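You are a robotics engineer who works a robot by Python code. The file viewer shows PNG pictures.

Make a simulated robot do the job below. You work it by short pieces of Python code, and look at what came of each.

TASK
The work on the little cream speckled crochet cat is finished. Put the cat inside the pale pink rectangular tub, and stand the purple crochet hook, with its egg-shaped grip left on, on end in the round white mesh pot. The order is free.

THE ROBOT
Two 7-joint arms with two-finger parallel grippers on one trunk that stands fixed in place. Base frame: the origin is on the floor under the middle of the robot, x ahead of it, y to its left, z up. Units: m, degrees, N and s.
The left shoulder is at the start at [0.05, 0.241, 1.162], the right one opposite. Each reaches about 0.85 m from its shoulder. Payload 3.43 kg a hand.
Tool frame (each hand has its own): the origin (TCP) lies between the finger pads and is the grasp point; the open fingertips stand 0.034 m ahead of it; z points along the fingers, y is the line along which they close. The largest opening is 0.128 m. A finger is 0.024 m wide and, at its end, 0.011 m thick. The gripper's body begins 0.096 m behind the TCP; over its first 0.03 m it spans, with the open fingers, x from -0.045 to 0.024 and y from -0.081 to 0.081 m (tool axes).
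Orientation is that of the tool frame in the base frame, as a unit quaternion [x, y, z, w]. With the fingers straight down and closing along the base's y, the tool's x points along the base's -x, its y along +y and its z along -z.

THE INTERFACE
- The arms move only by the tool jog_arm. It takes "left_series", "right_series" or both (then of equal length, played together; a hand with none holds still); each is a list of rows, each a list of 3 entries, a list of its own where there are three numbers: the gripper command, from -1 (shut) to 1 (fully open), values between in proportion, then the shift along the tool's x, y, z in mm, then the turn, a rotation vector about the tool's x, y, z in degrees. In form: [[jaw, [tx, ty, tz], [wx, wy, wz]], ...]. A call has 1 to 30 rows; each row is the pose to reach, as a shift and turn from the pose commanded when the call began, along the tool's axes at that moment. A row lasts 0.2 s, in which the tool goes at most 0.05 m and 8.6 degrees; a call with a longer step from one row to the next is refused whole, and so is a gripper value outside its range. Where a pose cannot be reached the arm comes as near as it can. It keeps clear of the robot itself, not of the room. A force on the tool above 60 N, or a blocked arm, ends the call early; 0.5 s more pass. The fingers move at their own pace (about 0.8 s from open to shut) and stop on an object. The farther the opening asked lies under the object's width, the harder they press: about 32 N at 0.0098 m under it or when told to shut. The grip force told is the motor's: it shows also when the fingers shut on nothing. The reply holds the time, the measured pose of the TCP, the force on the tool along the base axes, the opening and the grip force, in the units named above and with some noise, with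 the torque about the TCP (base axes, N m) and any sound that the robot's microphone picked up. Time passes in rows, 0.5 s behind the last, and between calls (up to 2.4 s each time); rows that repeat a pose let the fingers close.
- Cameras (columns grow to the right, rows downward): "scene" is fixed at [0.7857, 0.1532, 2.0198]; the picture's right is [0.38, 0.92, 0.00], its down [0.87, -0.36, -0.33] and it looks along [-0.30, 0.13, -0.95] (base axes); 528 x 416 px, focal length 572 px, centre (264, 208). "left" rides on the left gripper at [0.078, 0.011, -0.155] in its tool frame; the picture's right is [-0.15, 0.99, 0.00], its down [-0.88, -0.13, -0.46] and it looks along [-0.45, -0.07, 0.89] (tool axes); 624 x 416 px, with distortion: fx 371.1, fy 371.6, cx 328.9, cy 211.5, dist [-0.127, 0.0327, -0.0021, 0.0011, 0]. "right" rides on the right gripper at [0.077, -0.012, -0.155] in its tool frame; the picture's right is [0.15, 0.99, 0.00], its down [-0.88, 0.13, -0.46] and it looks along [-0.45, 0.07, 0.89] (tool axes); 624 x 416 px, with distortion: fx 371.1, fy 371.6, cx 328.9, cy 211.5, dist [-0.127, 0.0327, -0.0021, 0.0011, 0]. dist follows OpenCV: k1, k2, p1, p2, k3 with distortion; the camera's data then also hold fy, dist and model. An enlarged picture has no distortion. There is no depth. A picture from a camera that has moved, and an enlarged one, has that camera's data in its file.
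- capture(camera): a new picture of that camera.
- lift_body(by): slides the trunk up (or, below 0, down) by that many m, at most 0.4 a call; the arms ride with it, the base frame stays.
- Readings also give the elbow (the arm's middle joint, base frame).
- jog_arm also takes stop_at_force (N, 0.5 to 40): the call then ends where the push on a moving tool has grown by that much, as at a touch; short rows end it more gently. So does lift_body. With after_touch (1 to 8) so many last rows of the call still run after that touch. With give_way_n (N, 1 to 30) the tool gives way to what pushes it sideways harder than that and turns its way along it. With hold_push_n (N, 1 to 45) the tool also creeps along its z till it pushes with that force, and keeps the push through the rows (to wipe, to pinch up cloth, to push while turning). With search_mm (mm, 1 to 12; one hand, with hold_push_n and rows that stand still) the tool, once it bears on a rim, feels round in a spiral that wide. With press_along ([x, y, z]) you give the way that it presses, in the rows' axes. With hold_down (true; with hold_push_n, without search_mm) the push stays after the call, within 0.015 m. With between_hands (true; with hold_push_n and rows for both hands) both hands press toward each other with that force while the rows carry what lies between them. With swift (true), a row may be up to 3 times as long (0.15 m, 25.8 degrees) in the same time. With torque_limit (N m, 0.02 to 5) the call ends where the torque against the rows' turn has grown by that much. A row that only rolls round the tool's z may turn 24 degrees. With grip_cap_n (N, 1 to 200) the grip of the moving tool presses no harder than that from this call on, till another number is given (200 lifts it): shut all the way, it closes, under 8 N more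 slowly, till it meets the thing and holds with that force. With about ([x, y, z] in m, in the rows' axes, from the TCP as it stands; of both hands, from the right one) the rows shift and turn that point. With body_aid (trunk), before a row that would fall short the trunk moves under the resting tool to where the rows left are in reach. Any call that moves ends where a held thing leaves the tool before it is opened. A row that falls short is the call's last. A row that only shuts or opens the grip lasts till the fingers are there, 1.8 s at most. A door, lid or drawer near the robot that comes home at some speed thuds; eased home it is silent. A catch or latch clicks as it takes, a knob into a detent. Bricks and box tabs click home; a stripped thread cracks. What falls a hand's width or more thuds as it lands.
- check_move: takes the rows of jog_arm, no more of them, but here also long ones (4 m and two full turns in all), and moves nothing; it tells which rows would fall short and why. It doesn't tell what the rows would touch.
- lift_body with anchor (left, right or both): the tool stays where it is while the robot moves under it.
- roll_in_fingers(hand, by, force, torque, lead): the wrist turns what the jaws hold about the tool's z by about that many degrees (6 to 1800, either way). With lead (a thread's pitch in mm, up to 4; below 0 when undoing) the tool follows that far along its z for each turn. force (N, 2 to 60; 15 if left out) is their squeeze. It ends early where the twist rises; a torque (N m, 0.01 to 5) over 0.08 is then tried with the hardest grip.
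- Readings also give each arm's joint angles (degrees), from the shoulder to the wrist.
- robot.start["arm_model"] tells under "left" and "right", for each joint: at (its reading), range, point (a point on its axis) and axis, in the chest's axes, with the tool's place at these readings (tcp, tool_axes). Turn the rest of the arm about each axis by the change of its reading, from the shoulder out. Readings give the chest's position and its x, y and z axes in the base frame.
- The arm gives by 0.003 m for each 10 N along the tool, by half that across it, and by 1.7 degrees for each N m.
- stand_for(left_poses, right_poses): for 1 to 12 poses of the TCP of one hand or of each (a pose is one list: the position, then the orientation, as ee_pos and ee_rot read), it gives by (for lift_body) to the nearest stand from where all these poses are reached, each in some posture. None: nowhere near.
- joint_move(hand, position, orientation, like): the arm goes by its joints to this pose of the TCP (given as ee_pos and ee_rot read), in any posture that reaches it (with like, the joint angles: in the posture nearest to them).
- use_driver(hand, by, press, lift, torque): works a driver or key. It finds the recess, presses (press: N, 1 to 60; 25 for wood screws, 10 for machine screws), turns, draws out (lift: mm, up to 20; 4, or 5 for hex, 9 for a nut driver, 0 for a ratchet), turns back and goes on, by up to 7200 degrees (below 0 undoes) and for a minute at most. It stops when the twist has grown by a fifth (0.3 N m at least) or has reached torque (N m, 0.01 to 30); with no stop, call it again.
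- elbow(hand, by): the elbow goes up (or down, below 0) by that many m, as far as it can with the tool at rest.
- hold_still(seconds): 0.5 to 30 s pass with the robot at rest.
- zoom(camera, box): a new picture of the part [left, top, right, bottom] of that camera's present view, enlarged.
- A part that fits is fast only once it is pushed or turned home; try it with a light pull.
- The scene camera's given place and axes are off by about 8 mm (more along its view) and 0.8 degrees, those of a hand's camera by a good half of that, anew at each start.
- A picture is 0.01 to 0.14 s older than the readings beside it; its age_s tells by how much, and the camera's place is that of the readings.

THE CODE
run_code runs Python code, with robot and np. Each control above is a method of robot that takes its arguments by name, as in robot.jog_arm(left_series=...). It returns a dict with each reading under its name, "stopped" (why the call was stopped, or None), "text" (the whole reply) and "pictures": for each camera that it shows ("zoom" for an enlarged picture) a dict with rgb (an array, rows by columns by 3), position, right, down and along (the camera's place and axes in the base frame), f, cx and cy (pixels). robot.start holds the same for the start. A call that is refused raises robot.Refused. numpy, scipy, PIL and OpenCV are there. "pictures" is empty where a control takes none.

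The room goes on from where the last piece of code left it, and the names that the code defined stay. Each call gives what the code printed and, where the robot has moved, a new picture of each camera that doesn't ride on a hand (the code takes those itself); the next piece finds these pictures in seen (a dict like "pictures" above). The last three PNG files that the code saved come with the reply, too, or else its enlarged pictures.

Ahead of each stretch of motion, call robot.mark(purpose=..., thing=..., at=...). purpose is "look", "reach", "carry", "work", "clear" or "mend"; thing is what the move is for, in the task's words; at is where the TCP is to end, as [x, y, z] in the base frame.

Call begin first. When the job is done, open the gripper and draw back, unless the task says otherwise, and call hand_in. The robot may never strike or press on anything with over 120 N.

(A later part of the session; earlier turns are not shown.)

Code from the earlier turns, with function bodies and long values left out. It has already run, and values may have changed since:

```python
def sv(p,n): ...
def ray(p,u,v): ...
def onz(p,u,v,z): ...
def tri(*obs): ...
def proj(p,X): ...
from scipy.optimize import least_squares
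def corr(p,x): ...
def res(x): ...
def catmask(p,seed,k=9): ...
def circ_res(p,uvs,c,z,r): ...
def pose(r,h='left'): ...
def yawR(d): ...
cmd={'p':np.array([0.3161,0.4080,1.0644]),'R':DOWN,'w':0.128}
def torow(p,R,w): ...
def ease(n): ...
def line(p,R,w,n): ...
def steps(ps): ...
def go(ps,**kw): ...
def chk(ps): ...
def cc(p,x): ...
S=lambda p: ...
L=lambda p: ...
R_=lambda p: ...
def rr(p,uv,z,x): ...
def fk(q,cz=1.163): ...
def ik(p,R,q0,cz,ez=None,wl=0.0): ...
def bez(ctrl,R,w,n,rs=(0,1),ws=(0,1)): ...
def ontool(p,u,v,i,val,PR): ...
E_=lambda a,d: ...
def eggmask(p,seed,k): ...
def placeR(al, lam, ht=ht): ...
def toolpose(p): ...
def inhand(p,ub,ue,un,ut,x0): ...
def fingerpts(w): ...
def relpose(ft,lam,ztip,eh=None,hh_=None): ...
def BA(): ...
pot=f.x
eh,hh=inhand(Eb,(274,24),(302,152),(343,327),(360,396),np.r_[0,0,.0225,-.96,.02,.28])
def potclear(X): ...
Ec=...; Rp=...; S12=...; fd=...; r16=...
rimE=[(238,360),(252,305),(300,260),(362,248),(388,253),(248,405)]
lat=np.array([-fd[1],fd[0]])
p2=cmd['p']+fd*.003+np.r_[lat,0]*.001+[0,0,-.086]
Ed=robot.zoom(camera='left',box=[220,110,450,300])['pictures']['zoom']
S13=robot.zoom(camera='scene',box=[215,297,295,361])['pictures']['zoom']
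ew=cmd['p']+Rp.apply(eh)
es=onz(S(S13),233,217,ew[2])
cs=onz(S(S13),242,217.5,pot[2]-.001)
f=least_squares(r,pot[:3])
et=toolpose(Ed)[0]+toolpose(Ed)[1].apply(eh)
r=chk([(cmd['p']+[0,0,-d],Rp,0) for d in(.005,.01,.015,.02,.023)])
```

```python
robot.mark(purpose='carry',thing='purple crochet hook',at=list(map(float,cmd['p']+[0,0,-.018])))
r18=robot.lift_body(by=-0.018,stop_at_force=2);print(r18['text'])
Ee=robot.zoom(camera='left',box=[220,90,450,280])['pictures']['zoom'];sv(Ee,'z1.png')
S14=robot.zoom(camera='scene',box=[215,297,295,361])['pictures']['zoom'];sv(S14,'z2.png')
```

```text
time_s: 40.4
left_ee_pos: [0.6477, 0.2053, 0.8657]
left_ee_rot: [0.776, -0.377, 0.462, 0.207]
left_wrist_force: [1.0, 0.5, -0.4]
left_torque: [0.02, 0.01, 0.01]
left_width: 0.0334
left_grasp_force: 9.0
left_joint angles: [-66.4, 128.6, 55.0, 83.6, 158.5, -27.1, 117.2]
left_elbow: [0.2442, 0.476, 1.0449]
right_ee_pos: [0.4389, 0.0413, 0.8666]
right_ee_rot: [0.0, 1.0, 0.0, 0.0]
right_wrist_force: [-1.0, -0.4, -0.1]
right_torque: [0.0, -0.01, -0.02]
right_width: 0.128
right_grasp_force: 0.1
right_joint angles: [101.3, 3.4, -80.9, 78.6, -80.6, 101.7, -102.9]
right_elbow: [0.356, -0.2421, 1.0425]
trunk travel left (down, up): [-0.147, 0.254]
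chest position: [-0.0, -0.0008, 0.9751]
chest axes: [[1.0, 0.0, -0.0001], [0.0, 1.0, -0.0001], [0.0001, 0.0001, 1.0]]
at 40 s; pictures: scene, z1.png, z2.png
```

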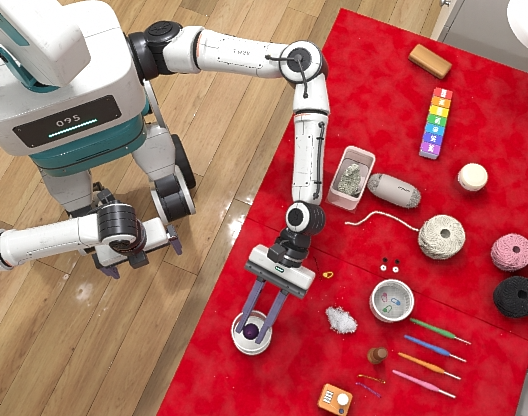

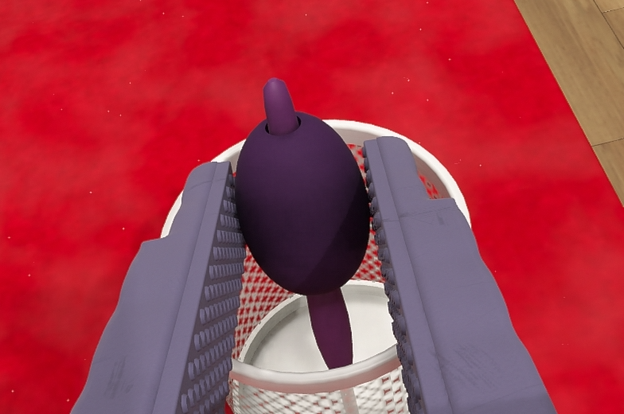

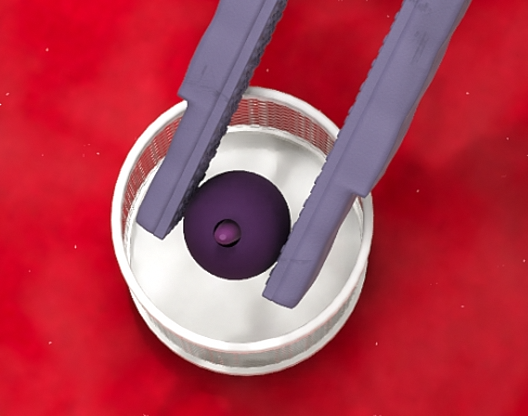

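```python
cmd['p']=cmd['p']+[0,0,-.018]
out=cmd['p']-fd*.085+[0,0,.11]
robot.mark(purpose='clear',thing='purple crochet hook',at=list(map(float,out)))
r19=go([(cmd['p'],Rp,0.0385)])
Ef=robot.zoom(camera='left',box=[220,60,450,280])['pictures']['zoom'];sv(Ef,'z1.png')
S15=robot.zoom(camera='scene',box=[215,297,295,361])['pictures']['zoom'];sv(S15,'z2.png')
```

```text
time_s: 41.2
left_ee_pos: [0.6478, 0.2054, 0.8658]
left_ee_rot: [0.776, -0.377, 0.462, 0.207]
left_wrist_force: [-0.1, 0.4, 0.0]
left_mean force: [0.32, -0.24, 0.0]
left_torque: [0.04, 0.01, 0.0]
left_width: 0.0384
left_grasp_force: 0.1
left_joint angles: [-66.4, 128.6, 55.0, 83.6, 158.5, -27.1, 117.2]
left_elbow: [0.2442, 0.476, 1.0449]
right_ee_pos: [0.4388, 0.0413, 0.8666]
right_ee_rot: [0.0, 1.0, 0.0, 0.0]
right_wrist_force: [-1.0, -0.1, 0.2]
right_mean force: [-0.07, 0.4, 0.08]
right_torque: [-0.01, -0.01, -0.01]
right_width: 0.128
right_grasp_force: 0.0
right_joint angles: [101.3, 3.4, -80.9, 78.6, -80.6, 101.7, -102.9]
right_elbow: [0.356, -0.2421, 1.0425]
left joints allow a turn about the tool's z of: [290.0, -50.0]
trunk travel left (down, up): [-0.147, 0.254]
chest position: [-0.0001, -0.0008, 0.9751]
chest axes: [[1.0, 0.0, 0.0], [0.0, 1.0, 0.0], [0.0, 0.0, 1.0]]
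at 41 s; pictures: scene, z1.png, z2.png
```

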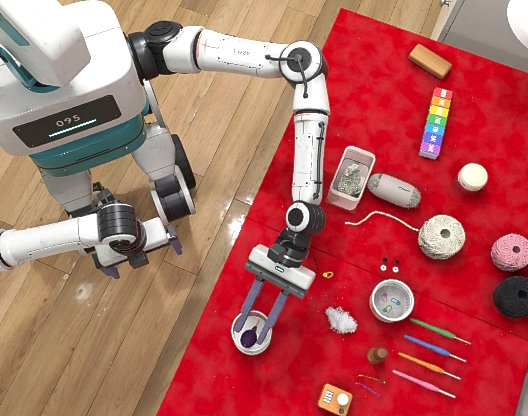

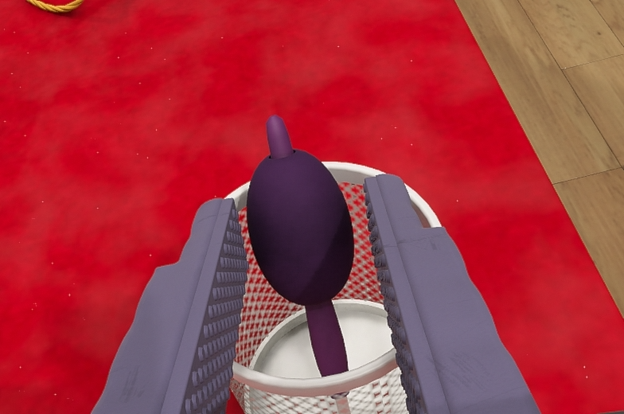

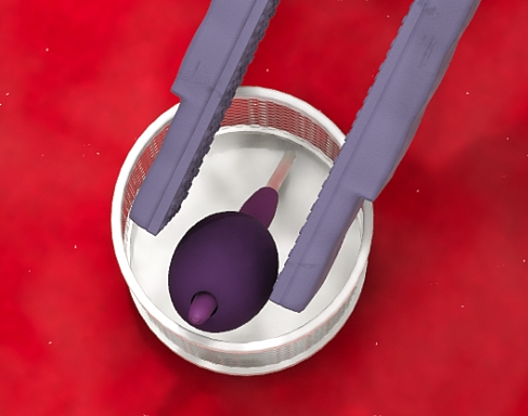

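```python
ps=bez([cmd['p']-fd*.008+[0,0,.07],out],Rp,0.128,7,ws=(.25,1))
r=chk(ps)
if 'every row is in reach' in r['text']:
    r20=go(ps)
    S16=robot.zoom(camera='scene',box=[215,297,295,361])['pictures']['zoom']
    robot.hold_still(seconds=1.5)
    S17=robot.zoom(camera='scene',box=[215,297,295,361])['pictures']['zoom'];sv(S17,'z2.png')
    print(eggmask(S16,(222,255),35),eggmask(S17,(222,255),35))
    Eg=robot.zoom(camera='left',box=[220,110,450,300])['pictures']['zoom'];sv(Eg,'z1.png')
    S18=robot.zoom(camera='scene',box=[220,130,460,370])['pictures']['zoom'];sv(S18,'z3.png')
```

```text
(np.float64(0.02551321690389596), np.float64(0.0))
every row is in reach
time_s: 43.2
left_ee_pos: [0.5931, 0.2717, 0.9759]
left_ee_rot: [0.776, -0.376, 0.462, 0.206]
left_wrist_force: [-0.1, -0.3, 0.1]
left_torque: [0.04, 0.02, 0.02]
left_width: 0.1281
left_grasp_force: 0.1
left_joint angles: [-43.6, 118.3, 47.2, 88.3, 152.4, -42.1, 127.7]
left_elbow: [0.1702, 0.5065, 1.0835]
right_ee_pos: [0.4388, 0.0413, 0.8665]
right_ee_rot: [0.0, 1.0, 0.0, 0.0]
right_wrist_force: [0.1, 0.1, -0.5]
right_torque: [-0.02, 0.03, -0.01]
right_width: 0.128
right_grasp_force: 0.0
right_joint angles: [101.3, 3.4, -80.9, 78.6, -80.6, 101.7, -102.9]
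right_elbow: [0.356, -0.2421, 1.0425]
left joints allow a turn about the tool's z of: [310.0, -50.0]
trunk travel left (down, up): [-0.147, 0.254]
chest position: [-0.0001, -0.0008, 0.9751]
chest axes: [[1.0, 0.0, 0.0], [0.0, 1.0, 0.0], [0.0, 0.0, 1.0]]
((223.22865295410156, 270.5161437988281), (103.13094329833984, 122.2423095703125), 27.33322525024414) ((223.21961975097656, 270.4585876464844), (103.23790740966797, 121.72210693359375), 27.66259765625)
at 45 s; pictures: scene, z2.png, z1.png, z3.png
```

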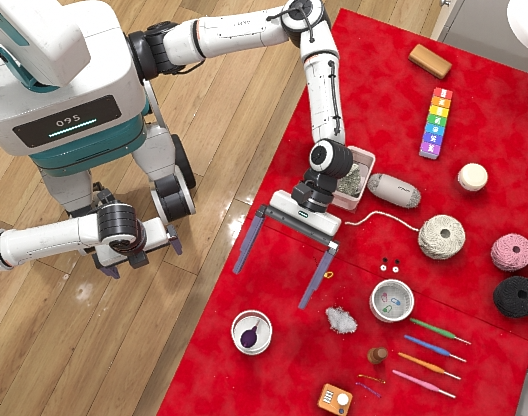

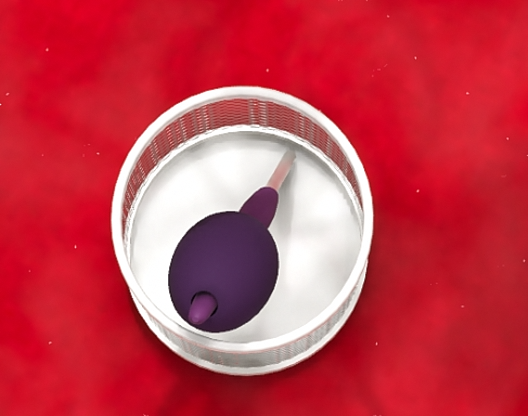

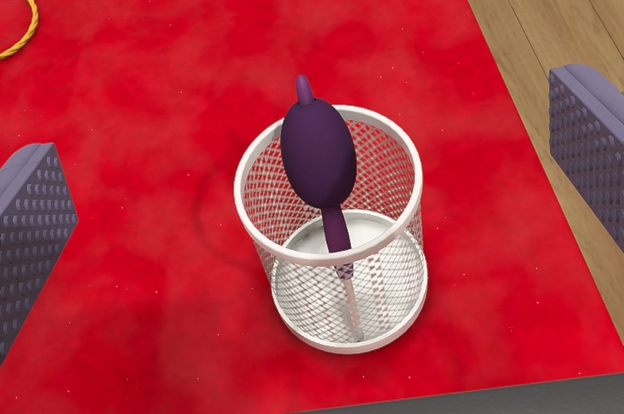

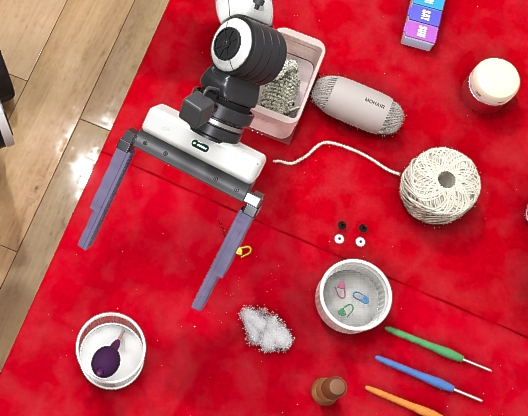

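```python
a,ea=tri((S(S17),293,152),(L(Eg),361,340));b,eb=tri((S(S17),196,317),(L(Eg),302,76));e_,_=tri((S(S17),223,271),(L(Eg),318,153))
print(a,ea,b,eb,e_,np.linalg.norm(b-a),np.linalg.norm(b-e_),np.degrees(np.arccos((b-a)[2]/np.linalg.norm(b-a))))
```

```text
[0.633  0.2217 0.758 ] [0.0009, 0.0009] [0.6819 0.1702 0.8751] [0.0012, 0.0012] [0.6695 0.1837 0.8446] 0.13692351607046793 0.03554125139375063 31.211763717635122
at 45 s; pictures: none, as the robot has not moved
```

Request:
hand_in()

```text
Handed in.
```

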